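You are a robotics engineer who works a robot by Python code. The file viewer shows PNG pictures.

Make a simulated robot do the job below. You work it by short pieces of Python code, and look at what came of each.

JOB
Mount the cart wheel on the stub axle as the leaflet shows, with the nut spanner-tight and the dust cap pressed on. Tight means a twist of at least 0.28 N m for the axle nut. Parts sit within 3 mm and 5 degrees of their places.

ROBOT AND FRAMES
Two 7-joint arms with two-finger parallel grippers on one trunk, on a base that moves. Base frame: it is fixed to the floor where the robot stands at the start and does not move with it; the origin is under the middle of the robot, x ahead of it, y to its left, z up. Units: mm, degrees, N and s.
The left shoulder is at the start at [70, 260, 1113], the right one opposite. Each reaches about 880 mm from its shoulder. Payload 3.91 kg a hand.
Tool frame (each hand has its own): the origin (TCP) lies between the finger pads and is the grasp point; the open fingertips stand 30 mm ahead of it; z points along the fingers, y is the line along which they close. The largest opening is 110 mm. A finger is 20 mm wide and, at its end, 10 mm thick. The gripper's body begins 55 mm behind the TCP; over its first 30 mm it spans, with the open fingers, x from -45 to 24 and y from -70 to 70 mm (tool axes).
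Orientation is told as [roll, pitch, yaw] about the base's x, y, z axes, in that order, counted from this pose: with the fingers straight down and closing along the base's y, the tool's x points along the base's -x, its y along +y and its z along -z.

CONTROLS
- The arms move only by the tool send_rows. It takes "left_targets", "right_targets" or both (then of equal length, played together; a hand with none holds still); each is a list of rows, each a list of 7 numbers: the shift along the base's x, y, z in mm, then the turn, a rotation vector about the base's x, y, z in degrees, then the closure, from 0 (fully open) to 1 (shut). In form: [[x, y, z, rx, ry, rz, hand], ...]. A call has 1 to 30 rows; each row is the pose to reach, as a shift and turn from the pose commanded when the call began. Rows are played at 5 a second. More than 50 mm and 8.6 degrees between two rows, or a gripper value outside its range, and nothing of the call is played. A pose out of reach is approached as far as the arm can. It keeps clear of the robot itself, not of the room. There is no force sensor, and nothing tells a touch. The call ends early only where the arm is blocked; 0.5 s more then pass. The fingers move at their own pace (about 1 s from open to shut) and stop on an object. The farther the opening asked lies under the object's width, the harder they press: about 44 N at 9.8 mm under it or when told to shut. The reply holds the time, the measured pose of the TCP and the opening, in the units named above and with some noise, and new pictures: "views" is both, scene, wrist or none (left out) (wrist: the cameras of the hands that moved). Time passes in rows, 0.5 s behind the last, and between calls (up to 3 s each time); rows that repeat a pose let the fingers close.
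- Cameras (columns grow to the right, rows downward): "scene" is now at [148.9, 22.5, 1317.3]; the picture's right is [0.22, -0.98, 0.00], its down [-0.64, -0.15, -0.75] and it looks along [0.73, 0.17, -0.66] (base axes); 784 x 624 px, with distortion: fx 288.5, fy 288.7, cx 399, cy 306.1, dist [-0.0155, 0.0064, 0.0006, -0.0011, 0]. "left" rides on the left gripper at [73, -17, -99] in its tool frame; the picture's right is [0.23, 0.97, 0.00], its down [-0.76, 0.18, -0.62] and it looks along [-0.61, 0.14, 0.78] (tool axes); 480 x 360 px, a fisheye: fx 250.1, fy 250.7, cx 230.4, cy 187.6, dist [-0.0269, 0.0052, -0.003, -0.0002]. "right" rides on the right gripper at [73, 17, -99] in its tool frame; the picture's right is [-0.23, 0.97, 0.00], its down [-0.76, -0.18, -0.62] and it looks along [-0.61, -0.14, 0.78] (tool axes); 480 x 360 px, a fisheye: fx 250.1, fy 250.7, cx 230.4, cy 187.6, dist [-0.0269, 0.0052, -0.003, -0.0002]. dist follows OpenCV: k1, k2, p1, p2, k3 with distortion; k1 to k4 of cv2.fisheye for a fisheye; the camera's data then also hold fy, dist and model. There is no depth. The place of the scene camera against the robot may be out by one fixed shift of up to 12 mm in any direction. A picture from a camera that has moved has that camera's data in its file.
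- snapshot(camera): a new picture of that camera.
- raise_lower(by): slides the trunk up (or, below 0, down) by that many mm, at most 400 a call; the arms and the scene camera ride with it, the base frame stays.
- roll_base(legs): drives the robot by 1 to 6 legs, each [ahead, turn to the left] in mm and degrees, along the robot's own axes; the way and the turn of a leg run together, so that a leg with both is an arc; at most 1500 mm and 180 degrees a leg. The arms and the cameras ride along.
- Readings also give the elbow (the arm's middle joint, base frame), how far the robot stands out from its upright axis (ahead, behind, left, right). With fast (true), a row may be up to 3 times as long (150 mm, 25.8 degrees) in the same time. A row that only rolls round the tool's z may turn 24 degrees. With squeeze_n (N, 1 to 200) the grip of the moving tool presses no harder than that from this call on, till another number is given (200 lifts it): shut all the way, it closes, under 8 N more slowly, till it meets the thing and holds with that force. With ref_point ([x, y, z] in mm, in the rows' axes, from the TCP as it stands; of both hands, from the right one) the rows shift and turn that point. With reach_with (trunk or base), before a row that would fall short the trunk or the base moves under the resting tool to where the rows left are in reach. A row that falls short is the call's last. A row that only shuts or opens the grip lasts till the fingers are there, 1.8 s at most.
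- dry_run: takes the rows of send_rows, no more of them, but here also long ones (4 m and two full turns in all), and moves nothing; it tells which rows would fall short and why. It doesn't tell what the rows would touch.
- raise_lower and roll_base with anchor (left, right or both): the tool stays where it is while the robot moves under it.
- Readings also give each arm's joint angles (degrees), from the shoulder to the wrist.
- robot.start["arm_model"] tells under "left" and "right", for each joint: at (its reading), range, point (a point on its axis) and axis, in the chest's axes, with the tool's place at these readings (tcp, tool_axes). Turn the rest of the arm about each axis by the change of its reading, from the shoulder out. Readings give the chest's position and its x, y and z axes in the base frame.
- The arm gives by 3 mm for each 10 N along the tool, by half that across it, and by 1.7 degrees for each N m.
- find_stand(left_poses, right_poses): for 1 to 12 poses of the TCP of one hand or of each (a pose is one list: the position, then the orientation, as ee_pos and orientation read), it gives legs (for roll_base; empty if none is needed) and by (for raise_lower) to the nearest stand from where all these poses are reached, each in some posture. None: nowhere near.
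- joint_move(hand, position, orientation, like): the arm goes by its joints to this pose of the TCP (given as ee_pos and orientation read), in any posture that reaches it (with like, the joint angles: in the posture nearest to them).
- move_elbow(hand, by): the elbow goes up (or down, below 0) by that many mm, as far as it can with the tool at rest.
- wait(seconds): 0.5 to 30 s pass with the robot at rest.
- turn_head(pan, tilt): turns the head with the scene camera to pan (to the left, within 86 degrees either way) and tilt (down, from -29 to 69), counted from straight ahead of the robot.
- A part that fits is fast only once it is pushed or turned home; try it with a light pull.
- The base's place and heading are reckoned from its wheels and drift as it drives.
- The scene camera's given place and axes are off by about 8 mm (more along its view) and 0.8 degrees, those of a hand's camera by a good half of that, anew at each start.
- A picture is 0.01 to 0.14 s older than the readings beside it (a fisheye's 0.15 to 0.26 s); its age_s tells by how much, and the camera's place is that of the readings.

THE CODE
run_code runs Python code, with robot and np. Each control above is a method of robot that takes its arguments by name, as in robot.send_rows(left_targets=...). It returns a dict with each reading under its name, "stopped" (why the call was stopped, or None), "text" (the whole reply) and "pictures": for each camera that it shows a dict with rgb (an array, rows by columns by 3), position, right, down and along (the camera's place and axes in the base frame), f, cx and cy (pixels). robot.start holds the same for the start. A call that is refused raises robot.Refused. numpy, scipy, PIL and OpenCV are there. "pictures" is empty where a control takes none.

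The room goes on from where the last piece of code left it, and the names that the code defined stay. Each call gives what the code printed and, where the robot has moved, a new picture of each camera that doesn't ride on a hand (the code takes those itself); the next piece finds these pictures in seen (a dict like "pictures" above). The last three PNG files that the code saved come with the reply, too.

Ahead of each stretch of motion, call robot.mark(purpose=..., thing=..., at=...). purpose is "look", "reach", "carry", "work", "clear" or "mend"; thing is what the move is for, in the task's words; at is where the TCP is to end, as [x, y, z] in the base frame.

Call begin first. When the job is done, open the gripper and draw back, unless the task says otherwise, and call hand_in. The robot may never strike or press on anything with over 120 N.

Request:
begin()

```text
The code runs in /workdir/runs/start0.
time_s: 0.0
left_ee_pos: [543.5, 323.6, 1187.7]
left_orientation: [-0.1, 0.0, 0.0]
left_width: 109.9
left_joint angles: [146.7, 17.2, -144.9, 72.8, -83.6, 58.6, 121.4]
left_elbow: [294.0, 353.5, 1404.1]
right_ee_pos: [501.7, -163.1, 1168.5]
right_orientation: [-0.1, 0.0, 0.0]
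right_width: 109.9
right_joint angles: [142.4, 14.1, -117.1, 87.3, -83.6, 50.6, 153.5]
right_elbow: [308.4, -324.2, 1399.1]
trunk travel left (down, up): [-623.0, 317.0]
robot x, y, heading: [1.3, -2.7, 0.2]
stands out: [597.0, 284.0, 435.0, 403.0]
chest position: [1.4, 1.0, 1113.1]
chest axes: [[1.0, 0.0, -0.0002], [0.0, 1.0, 0.0], [0.0002, 0.0, 1.0]]
head pan, tilt: [12.8, 41.1]
at 0 s; pictures: scene
```

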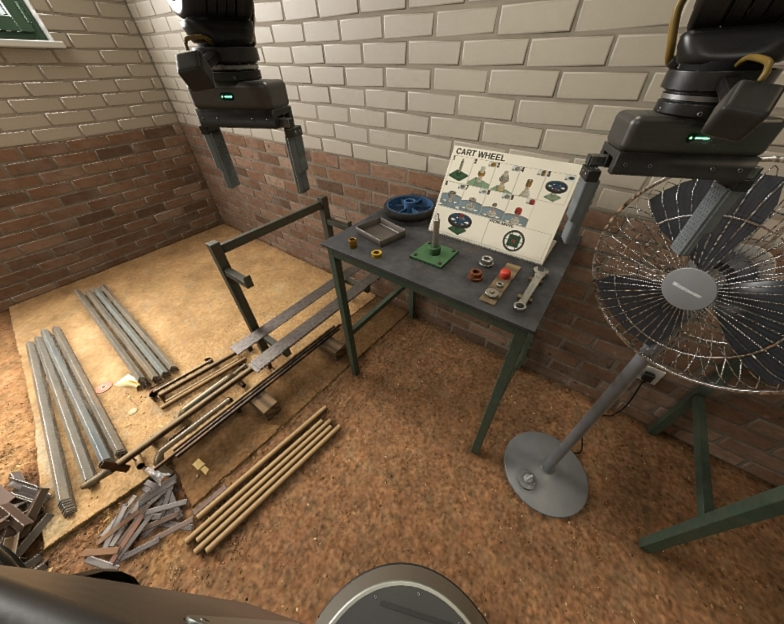

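```python
from PIL import Image
import json
print(robot.start.keys())
p=robot.start['pictures']['scene']
print({k:v for k,v in p.items() if k!='rgb'})
im=Image.fromarray(p['rgb'])
im.crop((310,130,610,350)).resize((1500,1100),Image.LANCZOS).save('a.png')
for c in ['left','right']:
    r=robot.snapshot(camera=c)
    Image.fromarray(r['pictures'][c]['rgb']).resize((960,720),Image.LANCZOS).save(c+'.png')
print(r['text'])
print(robot.start['arm_model'])
print(robot.start['text'])
```

```text
dict_keys(['stopped', 'text', 'time_s', 'left_ee_pos', 'left_orientation', 'left_width', 'left_joint angles', 'left_elbow', 'right_ee_pos', 'right_orientation', 'right_width', 'right_joint angles', 'right_elbow', 'trunk travel left (down, up)', 'robot x, y, heading', 'stands out', 'chest position', 'chest axes', 'head pan, tilt', 'pictures', 'arm_model'])
{'position': array([ 148.9,   22.5, 1317.3]), 'right': array([ 0.2219, -0.9751,  0.    ]), 'down': array([-0.641 , -0.1458, -0.7536]), 'along': array([ 0.7348,  0.1672, -0.6574]), 'f': 288.5, 'cx': 399.0, 'cy': 306.1, 'fy': 288.7, 'dist': array([-0.0155,  0.0064,  0.0006, -0.0011,  0.    ]), 'model': 'radial', 'age_s': 0.041}
taken
{'left': {'at': [146.67, 17.17, -144.9, 72.78, -83.65, 58.6, 121.41], 'range': [[-66.0, 170.0], [-23.0, 147.0], [-147.0, 147.0], [2.0, 144.0], [-84.0, 84.0], [-115.0, 115.0], [-172.0, 172.0]], 'point': [[69.8, 187.7, 0.1], [69.8, 260.1, 0.1], [129.4, 293.6, 90.7], [292.5, 354.7, 292.7], [509.2, 267.0, 305.8], [543.7, 323.5, 265.4], [543.7, 323.5, 210.4]], 'axis': [[0.0, -1.0, 0.0], [-0.8356, 0.0, 0.5493], [-0.5249, -0.2952, -0.7984], [0.3479, 0.7817, -0.5177], [-0.2714, -0.4446, -0.8536], [-0.8534, 0.5212, -0.0002], [-0.0002, 0.0, 1.0]], 'slides': [False, False, False, False, False, False, False], 'tcp': [543.7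, 323.5, 75.4], 'tool_axes': [[-1.0, 0.0, -0.0002], [0.0, 1.0, 0.0], [0.0002, 0.0, -1.0]]}, 'right': {'at': [142.37, 14.12, -117.13, 87.32, -83.65, 50.55, 153.48], 'range': [[-66.0, 170.0], [-23.0, 147.0], [-147.0, 147.0], [2.0, 144.0], [-84.0, 84.0], [-115.0, 115.0], [-172.0, 172.0]], 'point': [[69.8, -187.8, 0.1], [69.8, -260.2, 0.1], [137.0, -287.9, 87.3], [309.1, -325.8, 287.4], [447.6, -137.1, 295.1], [501.2, -163.9, 245.8], [501.2, -163.9, 190.8]], 'axis': [[0.0, -1.0, 0.0], [0.792, 0.0, -0.6105], [0.592, -0.244, 0.7681], [-0.637, 0.4421, 0.6314], [0.5683, -0.2841, 0.7722], [0.4472, 0.8945, 0.0], [0.0001, 0.0, -1.0]], 'slides': [False, False, False, False, False, False, False], 'tcp': [501.2, -163.9, 55.8], 'tool_axes': [[-1.0, 0.0007, -0.0001], [0.0007, 1.0, 0.0], [0.0001, 0.0, -1.0]]}}
time_s: 0.0
left_ee_pos: [543.5, 323.6, 1187.7]
left_orientation: [-0.1, 0.0, 0.0]
left_width: 109.9
left_joint angles: [146.7, 17.2, -144.9, 72.8, -83.6, 58.6, 121.4]
left_elbow: [294.0, 353.5, 1404.1]
right_ee_pos: [501.7, -163.1, 1168.5]
right_orientation: [-0.1, 0.0, 0.0]
right_width: 109.9
right_joint angles: [142.4, 14.1, -117.1, 87.3, -83.6, 50.6, 153.5]
right_elbow: [308.4, -324.2, 1399.1]
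trunk travel left (down, up): [-623.0, 317.0]
robot x, y, heading: [1.3, -2.7, 0.2]
stands out: [597.0, 284.0, 435.0, 403.0]
chest position: [1.4, 1.0, 1113.1]
chest axes: [[1.0, 0.0, -0.0002], [0.0, 1.0, 0.0], [0.0002, 0.0, 1.0]]
head pan, tilt: [12.8, 41.1]
at 0 s; pictures: a.png, left.png, right.png
```

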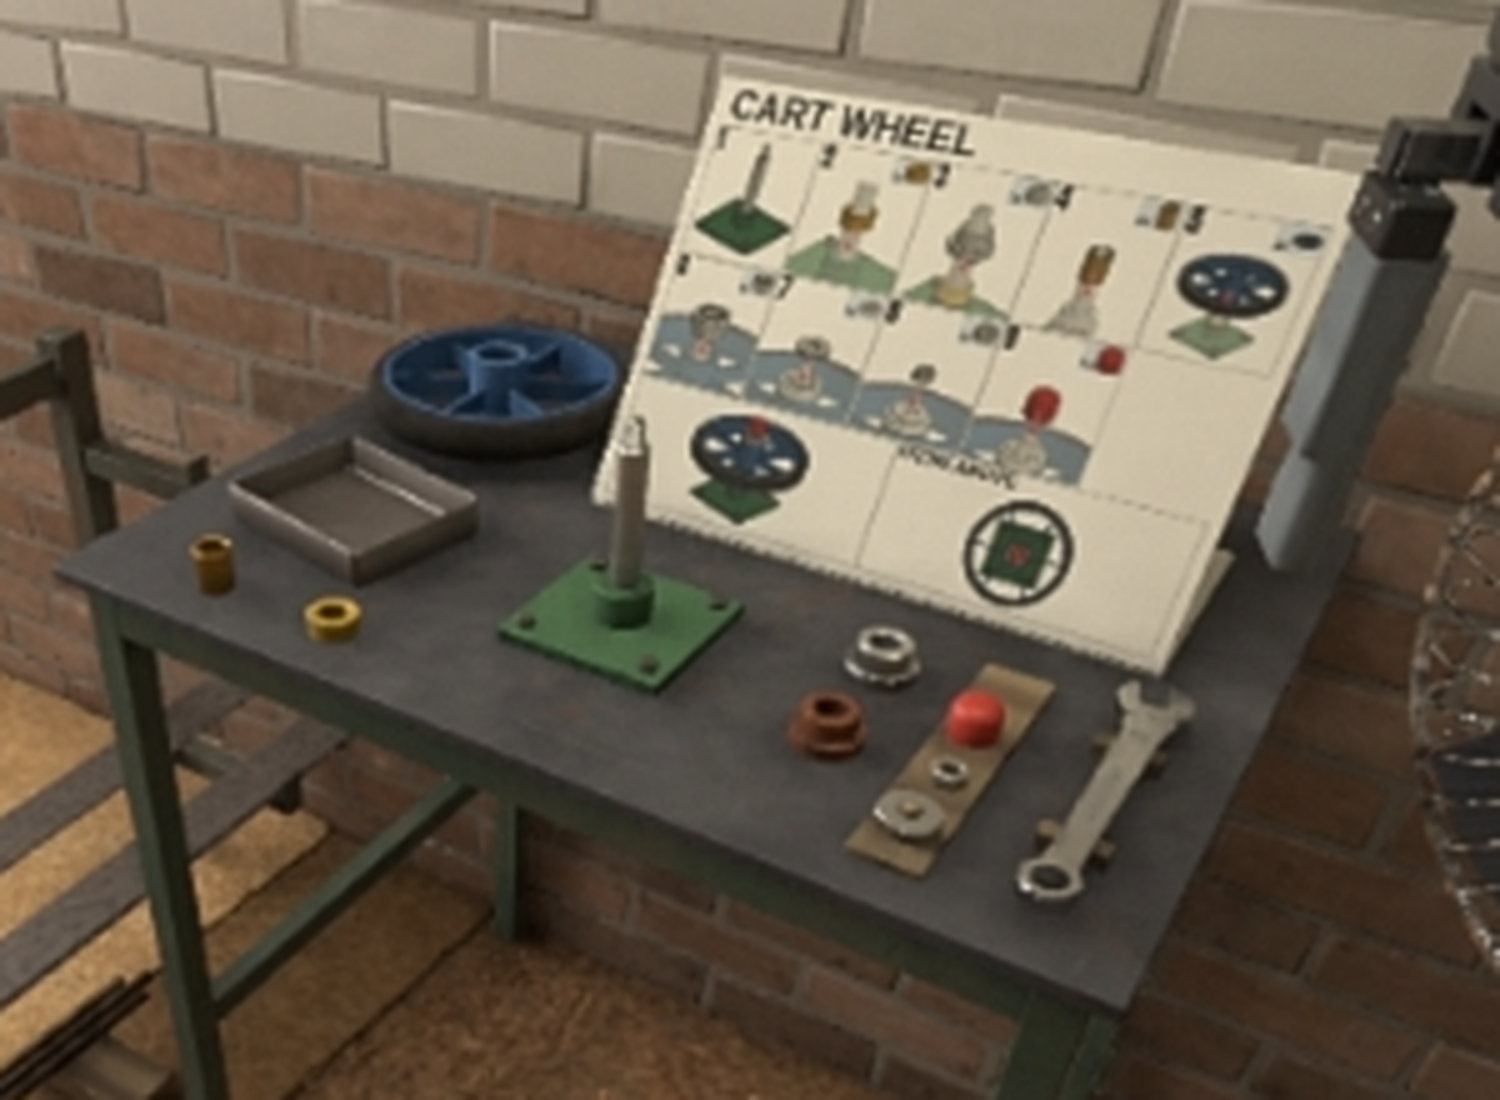

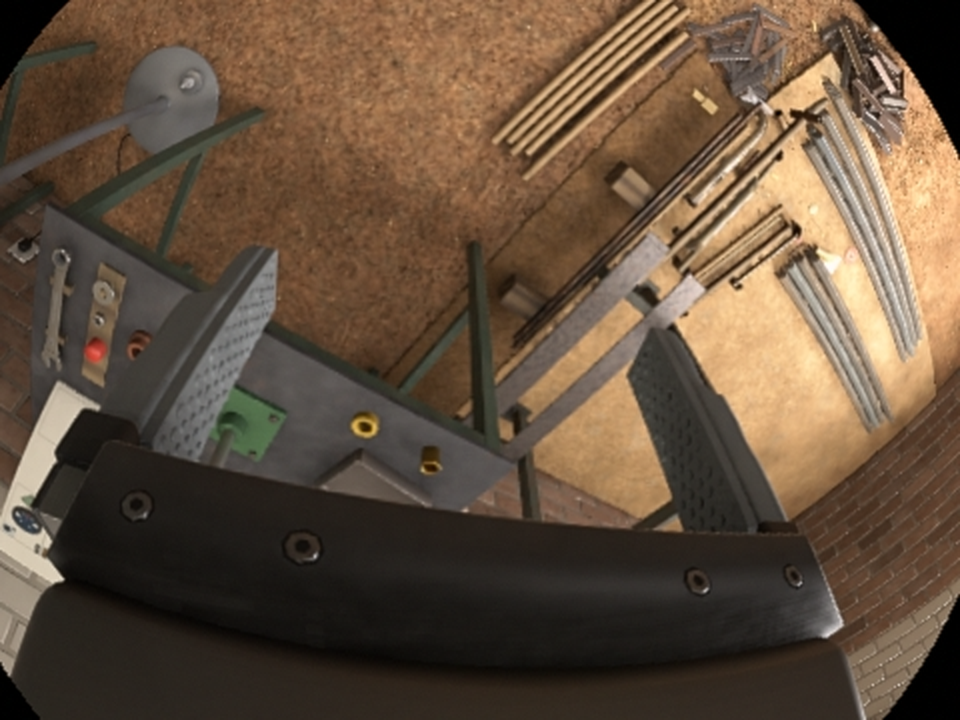

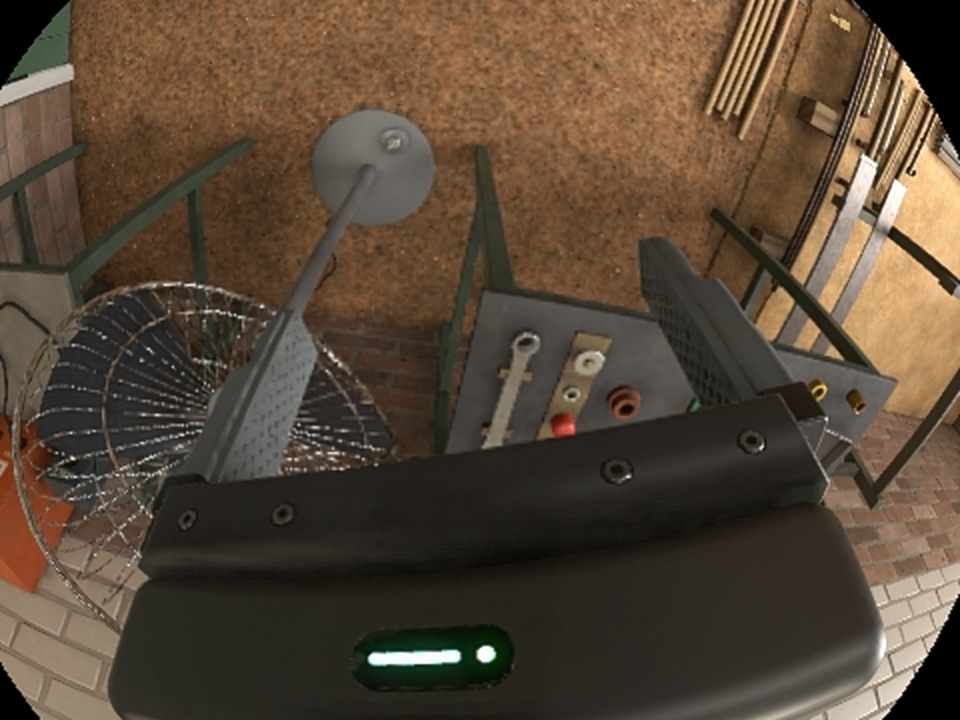

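```python
import cv2
from scipy.spatial.transform import Rotation as Rot
def KD(p):
    return np.array([[p['f'],0,p['cx']],[0,p.get('fy',p['f']),p['cy']],[0,0,1.]]),np.array(p['dist'],float)
def Rc(p): return np.array([p['right'],p['down'],p['along']]).T
def ray(p,u,v):
    K,D=KD(p); pt=np.array([[[u,v]]],float)
    if p['model']=='radial': n=cv2.undistortPoints(pt,K,D)[0,0]
    else: n=cv2.fisheye.undistortPoints(pt,K,D[:4])[0,0]
    d=Rc(p)@np.array([n[0],n[1],1.]); return np.array(p['position'],float),d/np.linalg.norm(d)
def proj(p,X):
    X=np.atleast_2d(np.array(X,float)); K,D=KD(p)
    c=(X-p['position'])@Rc(p)
    if p['model']=='radial': return cv2.projectPoints(c,np.zeros(3),np.zeros(3),K,D)[0][:,0]
    r=np.hypot(c[:,0],c[:,1]); th=np.arctan2(r,c[:,2]); t2=th*th
    td=th*(1+D[0]*t2+D[1]*t2**2+D[2]*t2**3+D[3]*t2**4); s=td/np.maximum(r,1e-9)
    return np.c_[K[0,0]*s*c[:,0]+K[0,2],K[1,1]*s*c[:,1]+K[1,2]]
def onz(p,u,v,z):
    o,d=ray(p,u,v); return o+d*(z-o[2])/d[2]
def tri(obs):
    A=np.zeros((3,3));b=np.zeros(3);rs=[]
    for p,u,v in obs:
        o,d=ray(p,u,v);M=np.eye(3)-np.outer(d,d);A+=M;b+=M@o;rs.append((o,M))
    X=np.linalg.solve(A,b); return X,[round(float(np.linalg.norm(M@(X-o))),1) for o,M in rs]
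np.set_printoptions(precision=1,suppress=True)
S0=robot.start['pictures']['scene']
L0=robot.snapshot(camera='left')['pictures']['left'];R0=robot.snapshot(camera='right')['pictures']['right']
print({k:v for k,v in L0.items() if k!='rgb'})
def sc(x,y): return (S0,310+x/5-.4,130+y/5-.4)
def l(x,y): return (L0,x/2-.25,y/2-.25)
def r_(x,y): return (R0,x/2-.25,y/2-.25)
for n,o in dict(cornerL=[sc(57,570),l(515,461),r_(897,379)],cornerR=[sc(1125,1010),l(47,204),r_(484,290)],yellow=[sc(333,611),l(365,425),r_(818,387)],brass=[sc(213,548),l(431,466),r_(859,406)],brown=[sc(828,706),r_(627,409)],ring=[sc(1050,877),l(61,257),r_(527,343)],washer=[sc(910,808),l(104,292),r_(590,362)],
   legR=[(S0,475,453),l(262,114),r_(481,148)],legL=[(S0,356,375),l(475,243),r_(715,211)]).items():
    print(n,*tri(o))
for n,(u,v) in dict(fan=(546,473),legR=(475,453),legL=(356,375),pipes=(325,407),pipes2=(340,427),pipes3=(205,553),pipes4=(187,542),leg2=(645,546)).items(): print(n,onz(S0,u,v,0))
```

```text
{'position': array([ 471.4,  306.7, 1288.5]), 'right': array([-0.2,  1. ,  0. ]), 'down': array([0.8, 0.2, 0.6]), 'along': array([ 0.6,  0.1, -0.8]), 'f': 250.1, 'cx': 230.4, 'cy': 187.6, 'fy': 250.7, 'dist': array([-0.,  0., -0., -0.]), 'model': 'fisheye', 'age_s': 0.197}
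cornerL [985.9 504.  798.3] [9.7, 5.4, 13.1]
cornerR [ 685.6 -183.8  812.8] [7.8, 5.9, 9.4]
yellow [937.  282.4 819.7] [11.2, 7.7, 17.4]
brass [987.9 381.8 829.6] [8.8, 5.0, 12.8]
brown [840.6 -41.1 861.8] [8.2, 8.2]
ring [ 748.7 -149.   834.5] [9.0, 5.7, 10.7]
washer [793.3 -81.4 831.8] [9.4, 5.6, 11.5]
legR [ 722.5 -169.3   19.2] [15.2, 14.2, 17.7]
legL [993.3 461.2  17.3] [10.4, 8.6, 11.6]
fan [ 720.7 -480.9    0. ]
legR [ 737.9 -186.8    0. ]
legL [1012.1  459.4    0. ]
pipes [797.4 546.6   0. ]
pipes2 [717.8 436.    0. ]
pipes3 [182.5 729.4   0. ]
pipes4 [194.4 814.3  -0. ]
leg2 [ 546.2 -791.2    0. ]
at 0 s; pictures: none, as the robot has not moved
```

```python
np.set_printoptions(precision=1,suppress=True)
zt=812
def s5(x,y,z): return onz(S0,310+x/5-.4,130+y/5-.4,z)
pts=dict(cL=s5(57,570,zt),cR=s5(1125,1010,zt),cRb=s5(1357,540,zt),axle=s5(622,620,zt+8),wheel=s5(500,380,zt+35),yellow=s5(333,611,zt+12),brass=s5(213,548,zt+30),brown=s5(828,706,zt+20),silver=s5(885,640,zt+20),cap=s5(975,705,zt+30),nut=s5(950,770,zt+15),washer=s5(910,808,zt+15),ring=s5(1050,877,zt+20),jaw=s5(1158,700,zt+20),lfL=s5(593,500,zt),lfR=s5(1163,675,zt),tray=s5(355,505,zt+20))
e=pts['cL']-pts['cR'];ang=np.degrees(np.arctan2(-e[0],e[1]));print(ang,np.linalg.norm(e))
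a=np.radians(ang);U=np.array([np.cos(a),np.sin(a)]);V=np.array([-np.sin(a),np.cos(a)])
for n,P in pts.items():
    d=P[:2]-pts['axle'][:2];print(n,P,np.array([d@U,d@V]))
for n,P in dict(fan=(720,-481),pipe1=(718,436),pipe2=(182,729),robot=(0,0),legL=(1012,459),legR=(738,-187)).items():
    d=np.array(P)-pts['axle'][:2];print(n,np.array([d@U,d@V]))
print(tri([(S0,689,288),r_(225,410)]))
print(tri([(S0,640,357),r_(300,315)]))
im=Image.fromarray(S0['rgb'])
im.crop((425,140,595,270)).resize((1360,1040),Image.BICUBIC).save('a.png')
```

```text
-22.61580285098879 744.2055053262937
cL [981.3 495.8 812. ] [-161.2  367.6]
cR [ 695.2 -191.2  812. ] [-161.2 -376.6]
cRb [1239.3 -420.5  812. ] [ 429.2 -379. ]
axle [988.8  94.4 820. ] [0. 0.]
wheel [1301.6  239.6  847. ] [233.  254.3]
yellow [950.7 282.5 824. ] [-107.5  158.9]
brass [983.7 376.4 842. ] [-113.1  258.3]
brown [897.9 -40.3 832. ] [ -32.  -159.3]
silver [981.9 -73.8 832. ] [  58.3 -157.9]
cap [ 903.  -123.2  842. ] [   4.5 -233.9]
nut [ 855.6 -110.6  827. ] [ -44.1 -240.5]
washer [814.5 -87.8 827. ] [ -90.8 -235.2]
ring [ 764.7 -156.5  832. ] [-110.3 -317.9]
jaw [ 949.4 -234.6  832. ] [  90.2 -318.9]
lfL [1173.7  140.7  812. ] [152.9 113.8]
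lfR [1013.4 -252.5  812. ] [ 156.2 -310.8]
tray [1086.2  304.8  832. ] [  9.1 231.6]
fan [ -26.8 -634.6]
pipe1 [-381.3  211.2]
pipe2 [-988.7  275.5]
robot [-876.4 -467.4]
legL [-118.7  345.5]
legR [-123.3 -356.2]
(array([ 587.8, -337.8, 1050.8]), [2.4, 2.4])
(array([ 635.8, -376.2,  844.2]), [9.5, 9.5])
at 0 s; pictures: a.png
```

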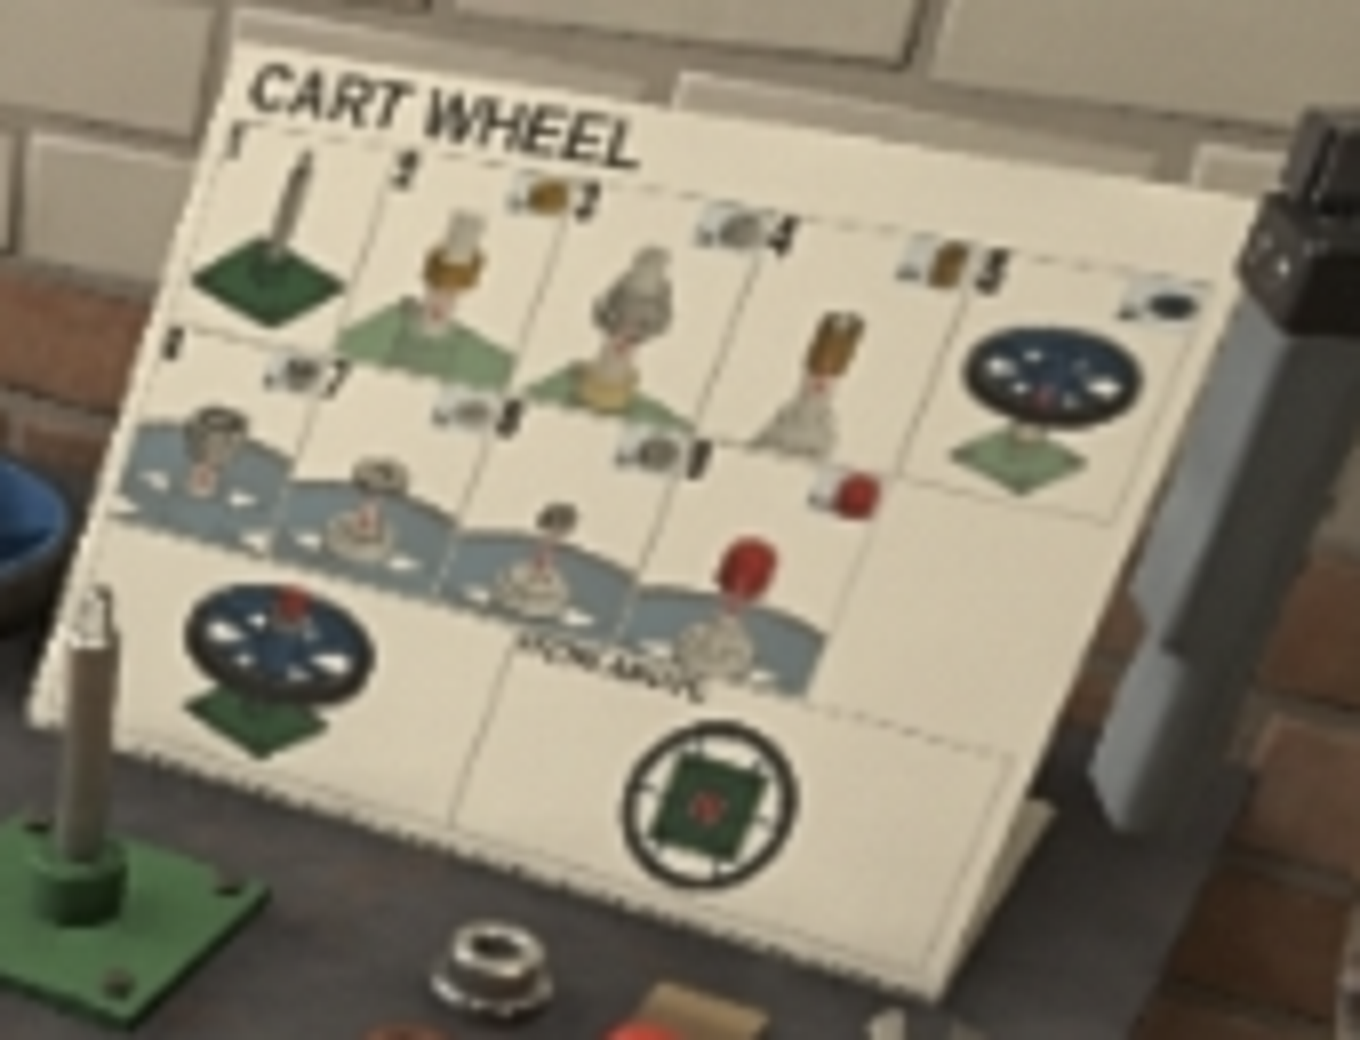

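```python
im=Image.fromarray(S0['rgb'])
im.crop((574,150,784,410)).resize((840,1040),Image.BICUBIC).save('a.png')
Image.fromarray(R0['rgb']).crop((0,120,240,340)).resize((1200,1100),Image.BICUBIC).save('b.png')
im.crop((150,380,560,624)).resize((1230,732),Image.BICUBIC).save('c.png')
```

```text
at 0 s; pictures: a.png, b.png, c.png
```

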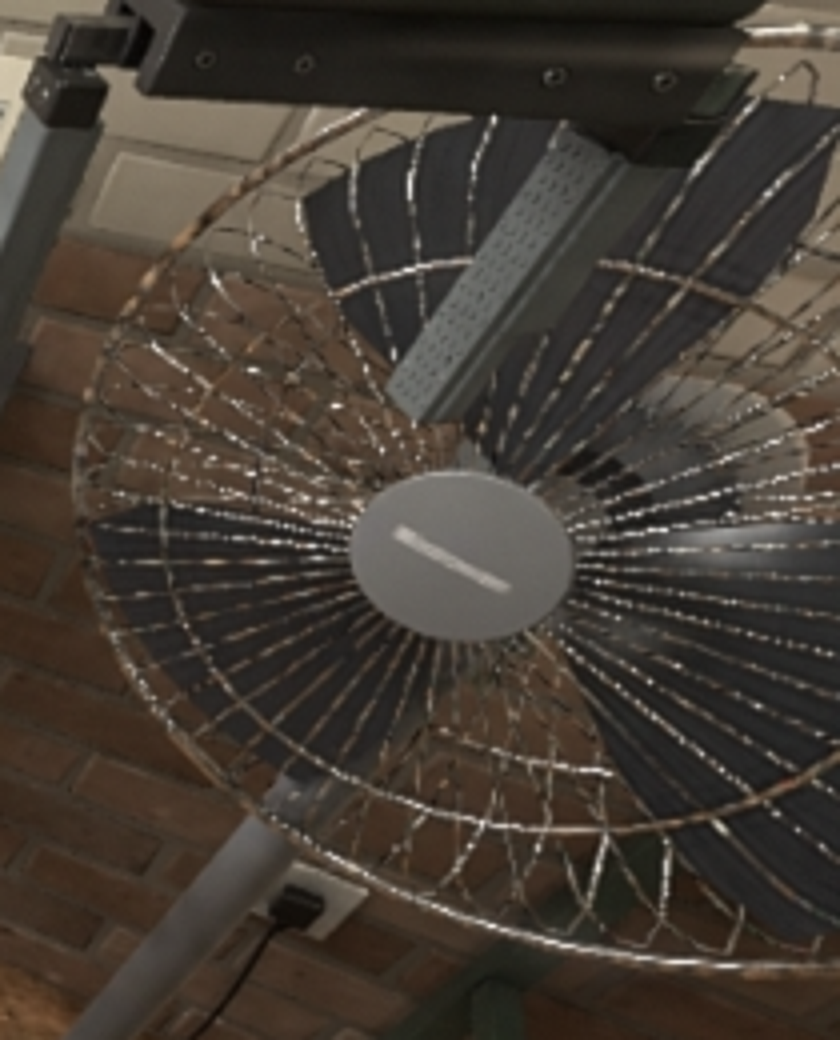

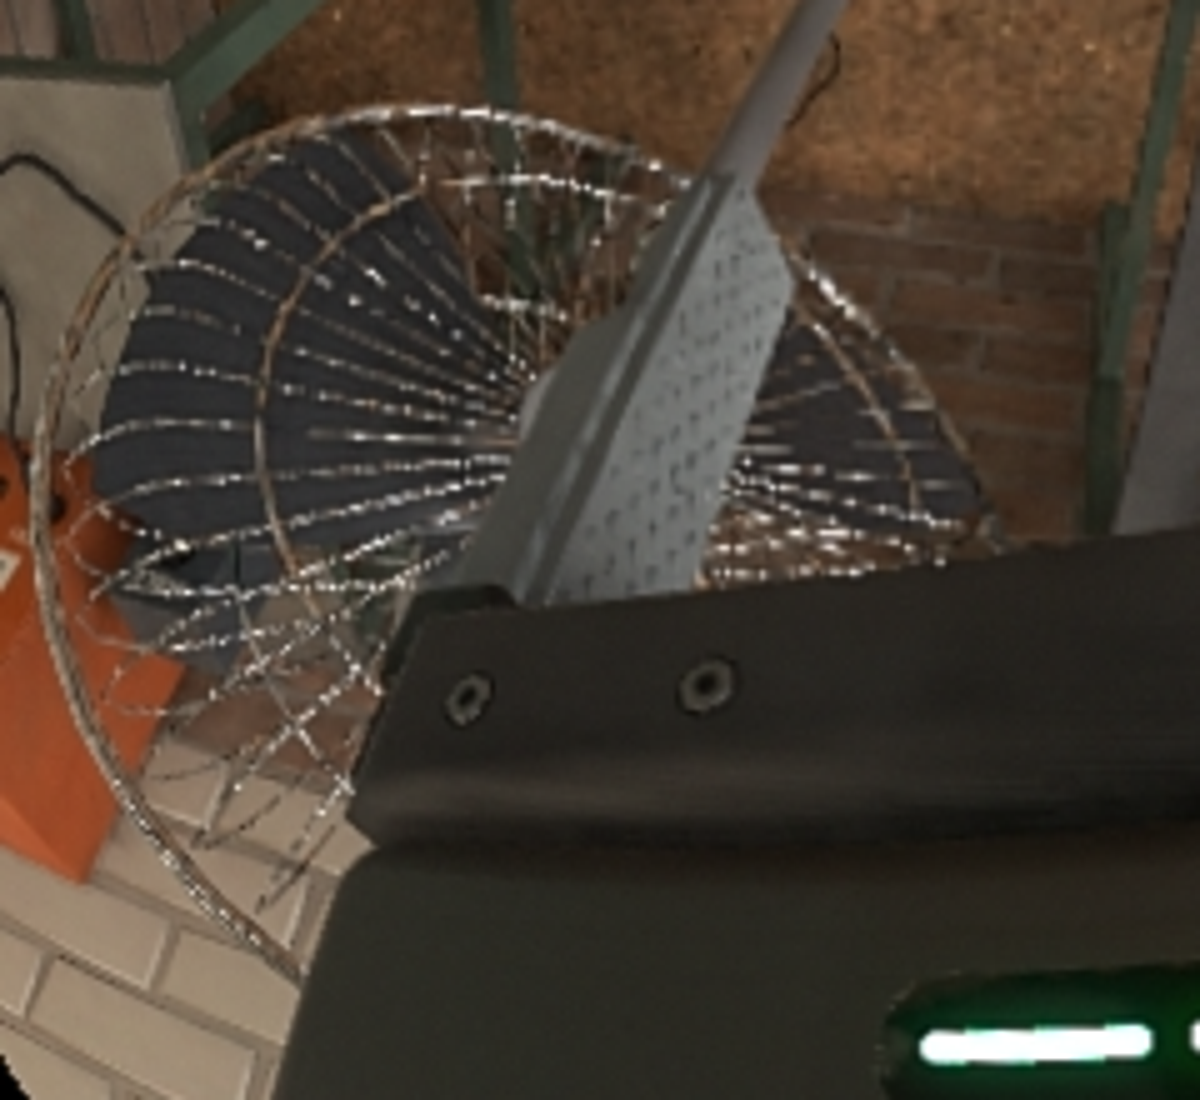

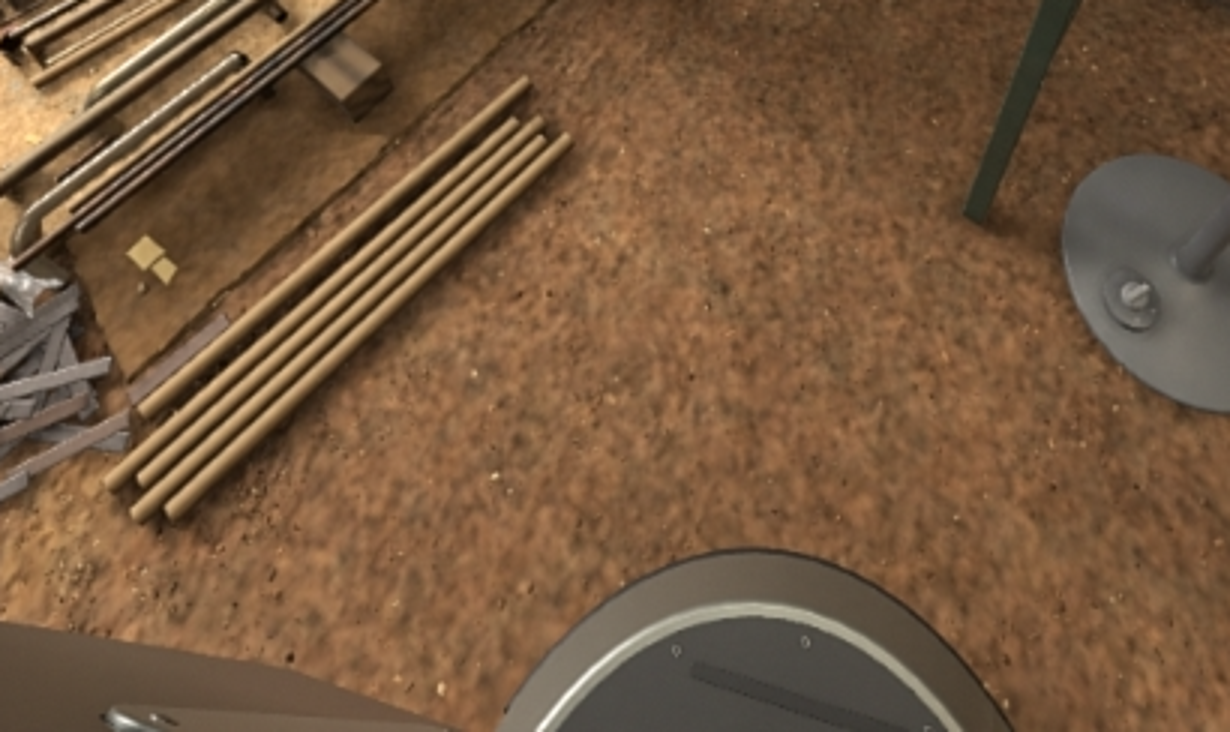

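```python
from scipy.optimize import least_squares
obs=[(S0,574+x/4,150+y/4) for x,y in [(365,115),(260,175),(160,270),(100,370),(78,480),(95,610),(150,715),(270,820),(400,893),(550,943),(700,966),(830,968),(820,35)]]+[(R0,x/5,120+y/5) for x,y in [(295,975),(190,885),(90,735),(42,560),(48,400),(130,240),(260,138),(420,108),(560,128),(680,180),(820,280),(910,380),(985,510)]]
def res(q):
    C=q[:3];n=np.array([np.cos(q[3])*np.cos(q[4]),np.sin(q[3])*np.cos(q[4]),np.sin(q[4])]);out=[]
    for p,u,v in obs:
        o,d=ray(p,u,v);X=o+d*((C-o)@n)/(d@n);out.append(np.linalg.norm(X-C)-q[5])
    return out
q=least_squares(res,[620,-380,1050,2.3,0,200]);print(q.x,np.degrees(q.x[3:5]),np.array(q.fun))
n=np.array([np.cos(q.x[3]),np.sin(q.x[3]),0]);t=np.array([-n[1],n[0],0]);print(q.x[:3]+t*q.x[5],q.x[:3]-t*q.x[5])
for x,y in [(570,143),(175,520),(528,78)]: print(onz(S0,150+x/3,380+y/3,10))
for x,y in [(497,730),(600,600),(750,548),(900,595),(1010,730)]: P=onz(S0,150+x/3,380+y/3,250);print(P,np.hypot(*P[:2]))
```

```text
[ 656.3 -386.  1018.4    2.2    0.   184.5] [123.6   0.1] [ 3.3  1.4 -1.4 -2.3 -4.4 -2.9 -1.4 -5.3 -2.6  1.9  6.1  9.5 12.5 -6.2
 -4.2 -2.8 -2.4 -1.3 -2.9 -1.8 -2.3 -0.5  0.   2.8  3.9  3.1]
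[ 502.7 -488.2 1018.4] [ 810.  -283.8 1018.4]
[710.5 431.7  10. ]
[184.1 712.   10. ]
[798.6 540.   10. ]
[121.3 228.8 250. ] 259.0091144833391
[214.6 172.7 250. ] 275.4135526618655
[279.   48.5 250. ] 283.1498853739477
[277.5 -91.1 250. ] 292.09517922634194
[ 215.5 -188.2  250. ] 286.15926060433134
at 0 s; pictures: none, as the robot has not moved
```

```python
AM=robot.start['arm_model']
def fk(h,q,full=False):
    m=AM[h];R=np.eye(3);t=np.zeros(3);P=[];A=[]
    for i in range(7):
        a=np.array(m['axis'][i]);a=a/np.linalg.norm(a);p=np.array(m['point'][i])
        P.append(R@p+t);A.append(R@a)
        Ri=Rot.from_rotvec(a*np.radians(q[i]-m['at'][i])).as_matrix()
        t=R@(p-Ri@p)+t;R=R@Ri
    X=R@np.array(m['tcp'])+t;T=R@np.array(m['tool_axes']).T
    return (X,T,np.array(P),np.array(A)) if full else (X,T)
for h in ['left','right']:
    X,T,P,A=fk(h,[0]*7,True);print(h,X,T,P,A,sep='\n')
    for e in [2,10,20,30,40]:
        X,T,P,A=fk(h,[0,0,0,e,0,0,0],True);print(e,np.linalg.norm(P[5]-P[1]))
```

```text
left
[  69.9  260.1 -877.9]
[[-1. -0.  0.]
 [-0.  1.  0.]
 [-0.  0. -1.]]
[[  69.8  187.7    0.1]
 [  69.8  260.1    0.1]
 [  69.8  260.1 -113.4]
 [ 100.8  260.2 -378.3]
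 [  69.9  260.1 -610.4]
 [  69.9  260.1 -687.9]
 [  69.9  260.1 -742.9]]
[[ 0. -1.  0.]
 [ 1.  0.  0.]
 [-0.  0.  1.]
 [ 0. -1. -0.]
 [ 1.  0.  0.]
 [ 0. -1. -0.]
 [-0. -0.  1.]]
2 689.0248883703734
10 690.8554480341269
20 688.4576231240961
30 680.8725507079581
40 668.1597354514548
right
[  69.8 -260.3 -878. ]
[[-1.  0.  0.]
 [ 0.  1. -0.]
 [-0. -0. -1.]]
[[  69.8 -187.8    0.1]
 [  69.8 -260.2    0.1]
 [  69.8 -260.2 -113.4]
 [ 100.8 -260.2 -378.2]
 [  69.8 -260.3 -610.4]
 [  69.8 -260.3 -688. ]
 [  69.8 -260.3 -743. ]]
[[ 0. -1.  0.]
 [-1.  0. -0.]
 [ 0. -0. -1.]
 [-0. -1.  0.]
 [-1.  0. -0.]
 [-0. -1.  0.]
 [ 0. -0. -1.]]
2 689.0623807779965
10 690.8979520368781
20 688.5058723315937
30 680.9259235486996
40 668.2175613711661
at 0 s; pictures: none, as the robot has not moved
```

```python
T0=np.diag([-1.,1,-1])
def ori(r,p,y): return Rot.from_euler('xyz',[r,p,y],degrees=True).as_matrix()@T0
def rpy(T): return Rot.from_matrix(T@T0.T).as_euler('xyz',degrees=True)
def ik(h,X,T,q0,it=80,margin=3):
    lim=np.array(AM[h]['range']);lo=lim[:,0]+margin;hi=lim[:,1]-margin;q=np.clip(np.array(q0,float),lo,hi)
    for k in range(it):
        x,t,P,A=fk(h,q,True)
        e=np.r_[X-x,200*Rot.from_matrix(T@t.T).as_rotvec()]
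        if np.linalg.norm(e)<0.3: break
        J=np.vstack([np.cross(A,x-P).T,200*A.T]);free=np.ones(7,bool)
        ee=e*min(1,80/np.linalg.norm(e))
        for _ in range(4):
            Jf=J*free;dq=np.degrees(Jf.T@np.linalg.solve(Jf@Jf.T+100*np.eye(6),ee))
            bad=((q>=hi-1e-6)&(dq>0))|((q<=lo+1e-6)&(dq<0))
            if not bad.any():break
            free&=~bad
        q=np.clip(q+dq,lo,hi)
    return q,np.linalg.norm(e),P[3]
rng=np.random.default_rng(0)
stand=np.array([-450,-120.])
for zs in [1113,1250,1400]:
  print('zs',zs)
  for h,n,P in [('left','yellow',(-107,159,845)),('left','brass',(-113,258,850)),('left','wheel',(233,254,860)),('left','axle',(0,0,960)),('right','axle',(0,0,960)),('right','silver',(58,-158,845)),('right','washer',(-90,-235,850)),('right','spanner',(-10,-318,850))]:
    X=np.array([P[0]-stand[0],P[1]-stand[1],P[2]-zs]);o=[]
    for q0 in [AM[h]['at'],[20,20,0,80,0,-90,0]]:
        q,e,el=ik(h,X,ori(0,0,0),q0);o.append(f'{np.round(q)} e{e:.0f} el{np.round(el)}')
    print(h,n,*o)
```

```text
zs 1113
left yellow [ 123.   42. -144.  141.  -47.   -5.  169.] e32 el[328. 501. 138.] [  -1.  -20.   25.  141.  -26. -112.   -7.] e123 el[  92.  143. -360.]
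left brass [ 127.   58. -142.  141.  -64.   -3.  164.] e0 el[258. 571. 109.] [  10.  -20.   49.  141.  -29. -112.  -28.] e122 el[ 155.  153. -354.]
left wheel [ 104.   18. -144.   47.  -58.   42.  125.] e0 el[431. 359.  63.] [  59.    9.    5.   54.   -0. -112.  -10.] e21 el[ 405.  322. -166.]
left axle [ 112.   19. -100.  106.  -81.   25.  169.] e42 el[412. 354. 134.] [  70.   27. -105.  141.   81. -112.   34.] e154 el[ 397.  406. -125.]
right axle [ 113.  -20. -102.   66.  -81.   32.  169.] e36 el[ 391. -102.  127.] [  37.  -20.  -50.  103.   21. -112.   38.] e129 el[ 296. -109. -265.]
right silver [ 95.   5. -99.  87. -81.   8. 169.] e15 el[ 448. -262.   29.] [  23.  -20.  -11.  104.  -20. -112.   33.] e91 el[ 234. -125. -314.]
right washer [ 88.  26. -91. 120. -81.   8. 169.] e83 el[ 422. -401.  -11.] [  60.   24. -114.  141.   81. -112.   40.] e105 el[ 373. -388. -189.]
right spanner [ 95.  33. -98. 117. -81.   5. 169.] e26 el[ 402. -442.   27.] [   6.  -20.   11.  134.  -27. -112.    9.] e115 el[ 139. -136. -352.]
zs 1250
left yellow [ 68.  48. -95. 129. -81. -24. 169.] e8 el[ 326.  519. -107.] [  -6.  -20.   27.  133.  -29. -112.   -4.] e41 el[  62.  144. -361.]
left brass [  97.   57. -138.  128.  -52.  -21.  153.] e0 el[297. 564.   6.] [  -7.   -3.   23.  131.    0. -112.  -24.] e45 el[  49.  252. -379.]
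left wheel [  86.   14. -144.   33.  -49.   41.  126.] e0 el[439. 336. -48.] [ 50.   8.   7.  48.  -4. -98.  -8.] e0 el[ 377.  319. -215.]
left axle [ 90.  21. -97. 106. -81.   3. 169.] e34 el[434. 367.  -2.] [   7.  -20.   -0.  125.  -28. -112.   23.] e99 el[ 145.  131. -349.]
right axle [  92.  -20. -100.   64.  -81.   10.  169.] e29 el[ 415. -102.    4.] [ -12.   -3.  -23.  120.  -25. -112.   56.] e334 el[ 107. -327. -372.]
right silver [  79.    4. -101.   79.  -76.   -9.  165.] e0 el[ 441. -254.  -79.] [  20.  -14.  -16.   91.  -18. -112.   37.] e20 el[ 243. -195. -332.]
right washer [ 66.  25. -90. 115. -81. -19. 169.] e49 el[ 395. -394. -143.] [  -9.   -6.  -14.  126.  -18. -112.   30.] e48 el[  92. -297. -377.]
right spanner [ 75.  30. -97. 110. -81. -17. 169.] e0 el[ 400. -424.  -92.] [  -0.    0.   -9.  122.   -0. -112.    9.] e119 el[  42. -280. -378.]
zs 1400
left yellow [  70.   35. -133.  107.  -40.  -29.  155.] e0 el[ 368.  457. -128.] [-10.  -1.   4. 108.  -0. -98.  -4.] e0 el[  33.  258. -378.]
left brass [  73.   48. -138.  106.  -33.  -25.  139.] e0 el[320. 528. -98.] [ -6.  -4.  25. 107.  -4. -99. -22.] e0 el[  55.  248. -379.]
left wheel [  55.   -1. -144.    5.  -49.   61.  115.] e102 el[ 408.  308. -166.] [ 71.  10.   4.   5.   1. -46. -11.] e26 el[ 382.  321. -207.]
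left axle [ 70.  18. -95.  97. -81. -21. 168.] e0 el[ 415.  347. -131.] [   7.   -8.  -10.  105.  -18. -112.   28.] e26 el[ 166.  258. -367.]
right axle [ 68. -20. -93.  53. -81. -20. 162.] e0 el[ 388. -102. -133.] [  25.  -20.  -48.   75.   19. -106.   32.] e9 el[ 244. -107. -301.]
right silver [  64.   -3. -108.   54.  -61.  -11.  148.] e0 el[ 404. -213. -173.] [ 21. -11. -26.  66.   8. -90.  21.] e0 el[ 230. -174. -333.]
right washer [ 52.  18. -96.  96. -75. -38. 164.] e0 el[ 358. -347. -231.] [ -2.   2. -28. 102.   4. -99.  24.] e0 el[  84. -258. -379.]
right spanner [  61.   26. -103.   87.  -62.  -25.  148.] e0 el[ 374. -399. -179.] [  5.  -1. -11.  93.   3. -98.   8.] e0 el[ 134. -251. -374.]
at 0 s; pictures: none, as the robot has not moved
```

```python
for o in [l(527,177),l(690,38),r_(741,137),r_(797,5)]: print(onz(*o,10))
print(tri([(S0,340,427.6),l(527,177),r_(741,137)]))
for o in [l(497,142),l(506,146),l(515,152),r_(708,113)]: print(onz(*o,10))
def sim(legs,p0=(0,0,0)):
    x,y,h=p0;out=[]
    for a,t in legs:
        for k in range(40):
            h2=h+np.radians(t)/80;x+=a/40*np.cos(h2);y+=a/40*np.sin(h2);h+=np.radians(t)/40;out.append((x,y,h))
    return np.array(out)
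tgt=np.array([503,172])
th=48;th2=-(th+22.6)
s=least_squares(lambda a: sim([[a[0],th],[a[1],th2]],(1.3,-2.7,np.radians(.2)))[-1,:2]-tgt,[250,350]).x
legs=[[s[0],th],[s[1],th2]];path=sim(legs,(1.3,-2.7,np.radians(.2)));print(legs)
for x,y,h in path[::8].tolist()+[path[-1]]:
    c,s_=np.cos(h),np.sin(h);f=lambda a,b:np.array([x+a*c-b*s_,y+a*s_+b*c])
    print(np.array([x,y,np.degrees(h)]),'pipe',round((710.5-x)*.47+(431.7-y)*.883),'Rh',f(501,-235),'Rel',f(308,-403),'Lh',f(543,395))
```

```text
[781.6 555.5  10. ]
[264.8 856.6  10. ]
[766.8 555.9  10. ]
[370.6 790.3  10. ]
(array([764. , 523.3, -18.7]), [83.7, 43.2, 42.7])
[708.6 455.2  10. ]
[713.3 480.2  10. ]
[723.1 506.7  10. ]
[693.  454.3  10. ]
[[np.float64(306.3348258861725), 48], [np.float64(251.9773514632835), -70.6]]
[ 9.  -2.6  1.4] pipe 713 Rh [ 515.5 -225.3] Rel [ 326.7 -397.9] Lh [542.1 405.6]
[69.8  4.  11. ] pipe 679 Rh [ 606.4 -131.1] Rel [ 449.  -332.8] Lh [527.5 495.4]
[128.7  20.7  20.6] pipe 636 Rh [680.3 -23. ] Rel [ 558.8 -248.2] Lh [498.  581.5]
[184.   46.9  30.2] pipe 587 Rh [735.2  95.8] Rel [ 652.9 -146.4] Lh [454.6 661.5]
[234.1  82.   39.8] pipe 533 Rh [769.4 222.2] Rel [728.7 -30.4] Lh [398.4 733.1]
[276.9 123.9  46.4] pipe 476 Rh [792.4 324.9] Rel [781.2  69.3] Lh [364.9 789.5]
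[315.7 155.8  32.3] pipe 429 Rh [864.8 225. ] Rel [791.5 -20.2] Lh [563.5 779.9]
[361.2 177.2  18.2] pipe 389 Rh [910.5 110.4] Rel [ 779.7 -109.5] Lh [753.7 722. ]
[410.5 186.9   4.1] pipe 357 Rh [927.  -11.9] Rel [ 746.4 -193.2] Lh [924.1 619.5]
[460.7 184.3 -10. ] pipe 336 Rh [ 913.1 -134.5] Rel [ 693.7 -266.2] Lh [1064.3  478.5]
[503.  172.  -22.4] pipe 327 Rh [ 876.6 -236.2] Rel [ 634.2 -318. ] Lh [1155.6  330.3]
at 0 s; pictures: none, as the robot has not moved
```

```python
robot.mark(purpose='reach',thing='the bench with the stub axle and the leaflet',at=[1128,264,1188])
r=robot.roll_base(legs=[[306.3,48],[252,-70.6]])
print(r['text'])
S1=r['pictures']['scene']
Image.fromarray(S1['rgb']).crop((230,160,630,480)).resize((1600,1280),Image.BICUBIC).save('a.png')
```

```text
time_s: 5.8
left_ee_pos: [1127.8, 268.7, 1187.6]
left_orientation: [-0.1, 0.0, -22.4]
left_width: 109.9
left_joint angles: [146.7, 17.3, -144.6, 72.9, -83.8, 58.4, 121.5]
left_elbow: [908.9, 393.5, 1403.4]
right_ee_pos: [904.3, -166.8, 1168.7]
right_orientation: [0.0, -0.1, -22.5]
right_width: 109.9
right_joint angles: [142.3, 14.0, -117.1, 87.0, -83.9, 50.6, 153.3]
right_elbow: [665.1, -241.6, 1399.0]
trunk travel left (down, up): [-623.0, 317.0]
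robot x, y, heading: [502.2, 173.4, -22.0]
stands out: [596.0, 284.0, 437.0, 401.0]
chest position: [502.2, 176.0, 1112.0]
chest axes: [[0.925, -0.3801, 0.0003], [0.3801, 0.925, -0.0009], [0.0001, 0.001, 1.0]]
head pan, tilt: [12.8, 41.1]
at 6 s; pictures: scene, a.png
```

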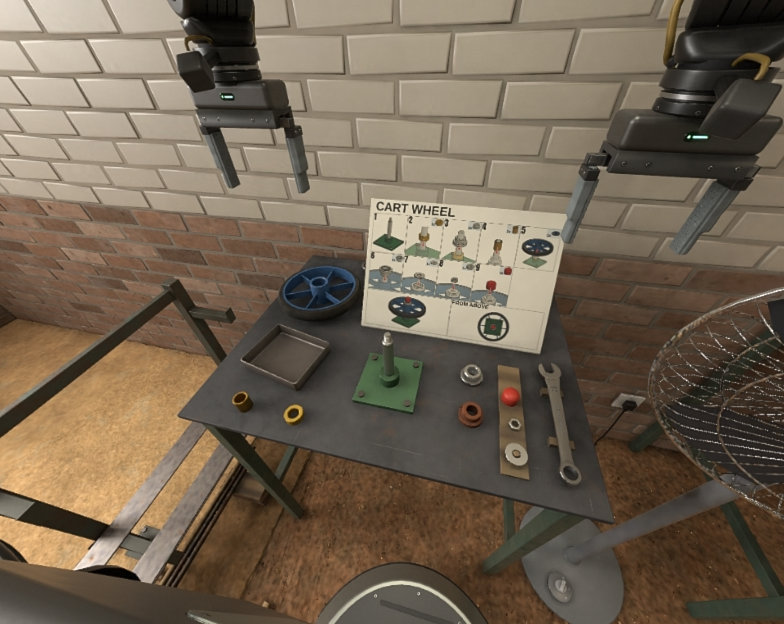

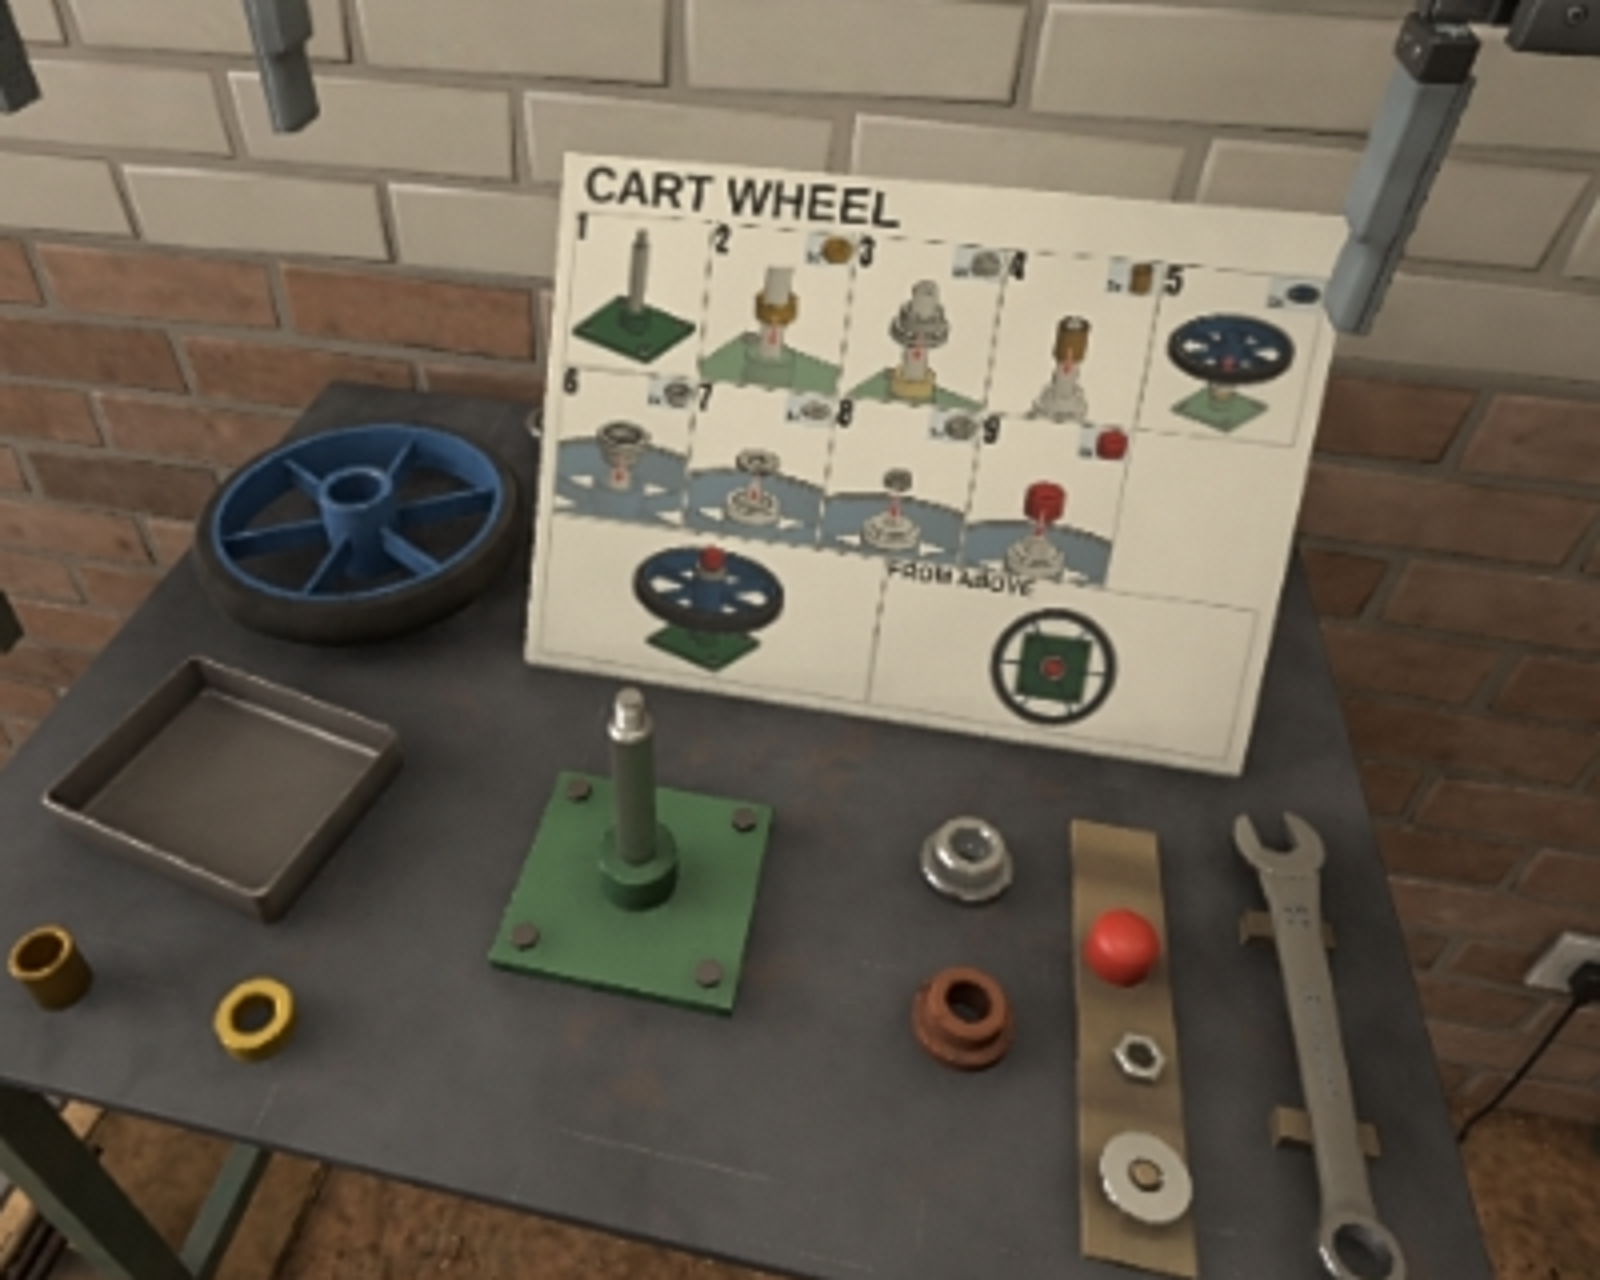

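```python
def snap(c,n=4):
    ps=[robot.snapshot(camera=c)['pictures'][c] for _ in range(n)]
    p=dict(ps[-1]);p['rgb']=np.mean([q['rgb'].astype(float) for q in ps],0).round().astype(np.uint8)
    for k in ['position','right','down','along']: p[k]=np.mean([q[k] for q in ps],0)
    return p
def crop(p,box,s,name,gamma=1):
    a=p['rgb']
    if gamma!=1: a=(255*(a/255.)**gamma).astype(np.uint8)
    Image.fromarray(a).crop(box).resize((int((box[2]-box[0])*s),int((box[3]-box[1])*s)),Image.LANCZOS).save(name)
S1=snap('scene',6);L1=snap('left');R1=snap('right')
crop(S1,(350,190,580,360),7,'a.png')
crop(L1,(0,0,480,360),2.5,'b.png');crop(R1,(0,0,480,360),2.5,'c.png')
print(robot.snapshot(camera='scene').keys())
```

```text
dict_keys(['stopped', 'text', 'taken', 'pictures'])
at 6 s; pictures: a.png, b.png, c.png
```

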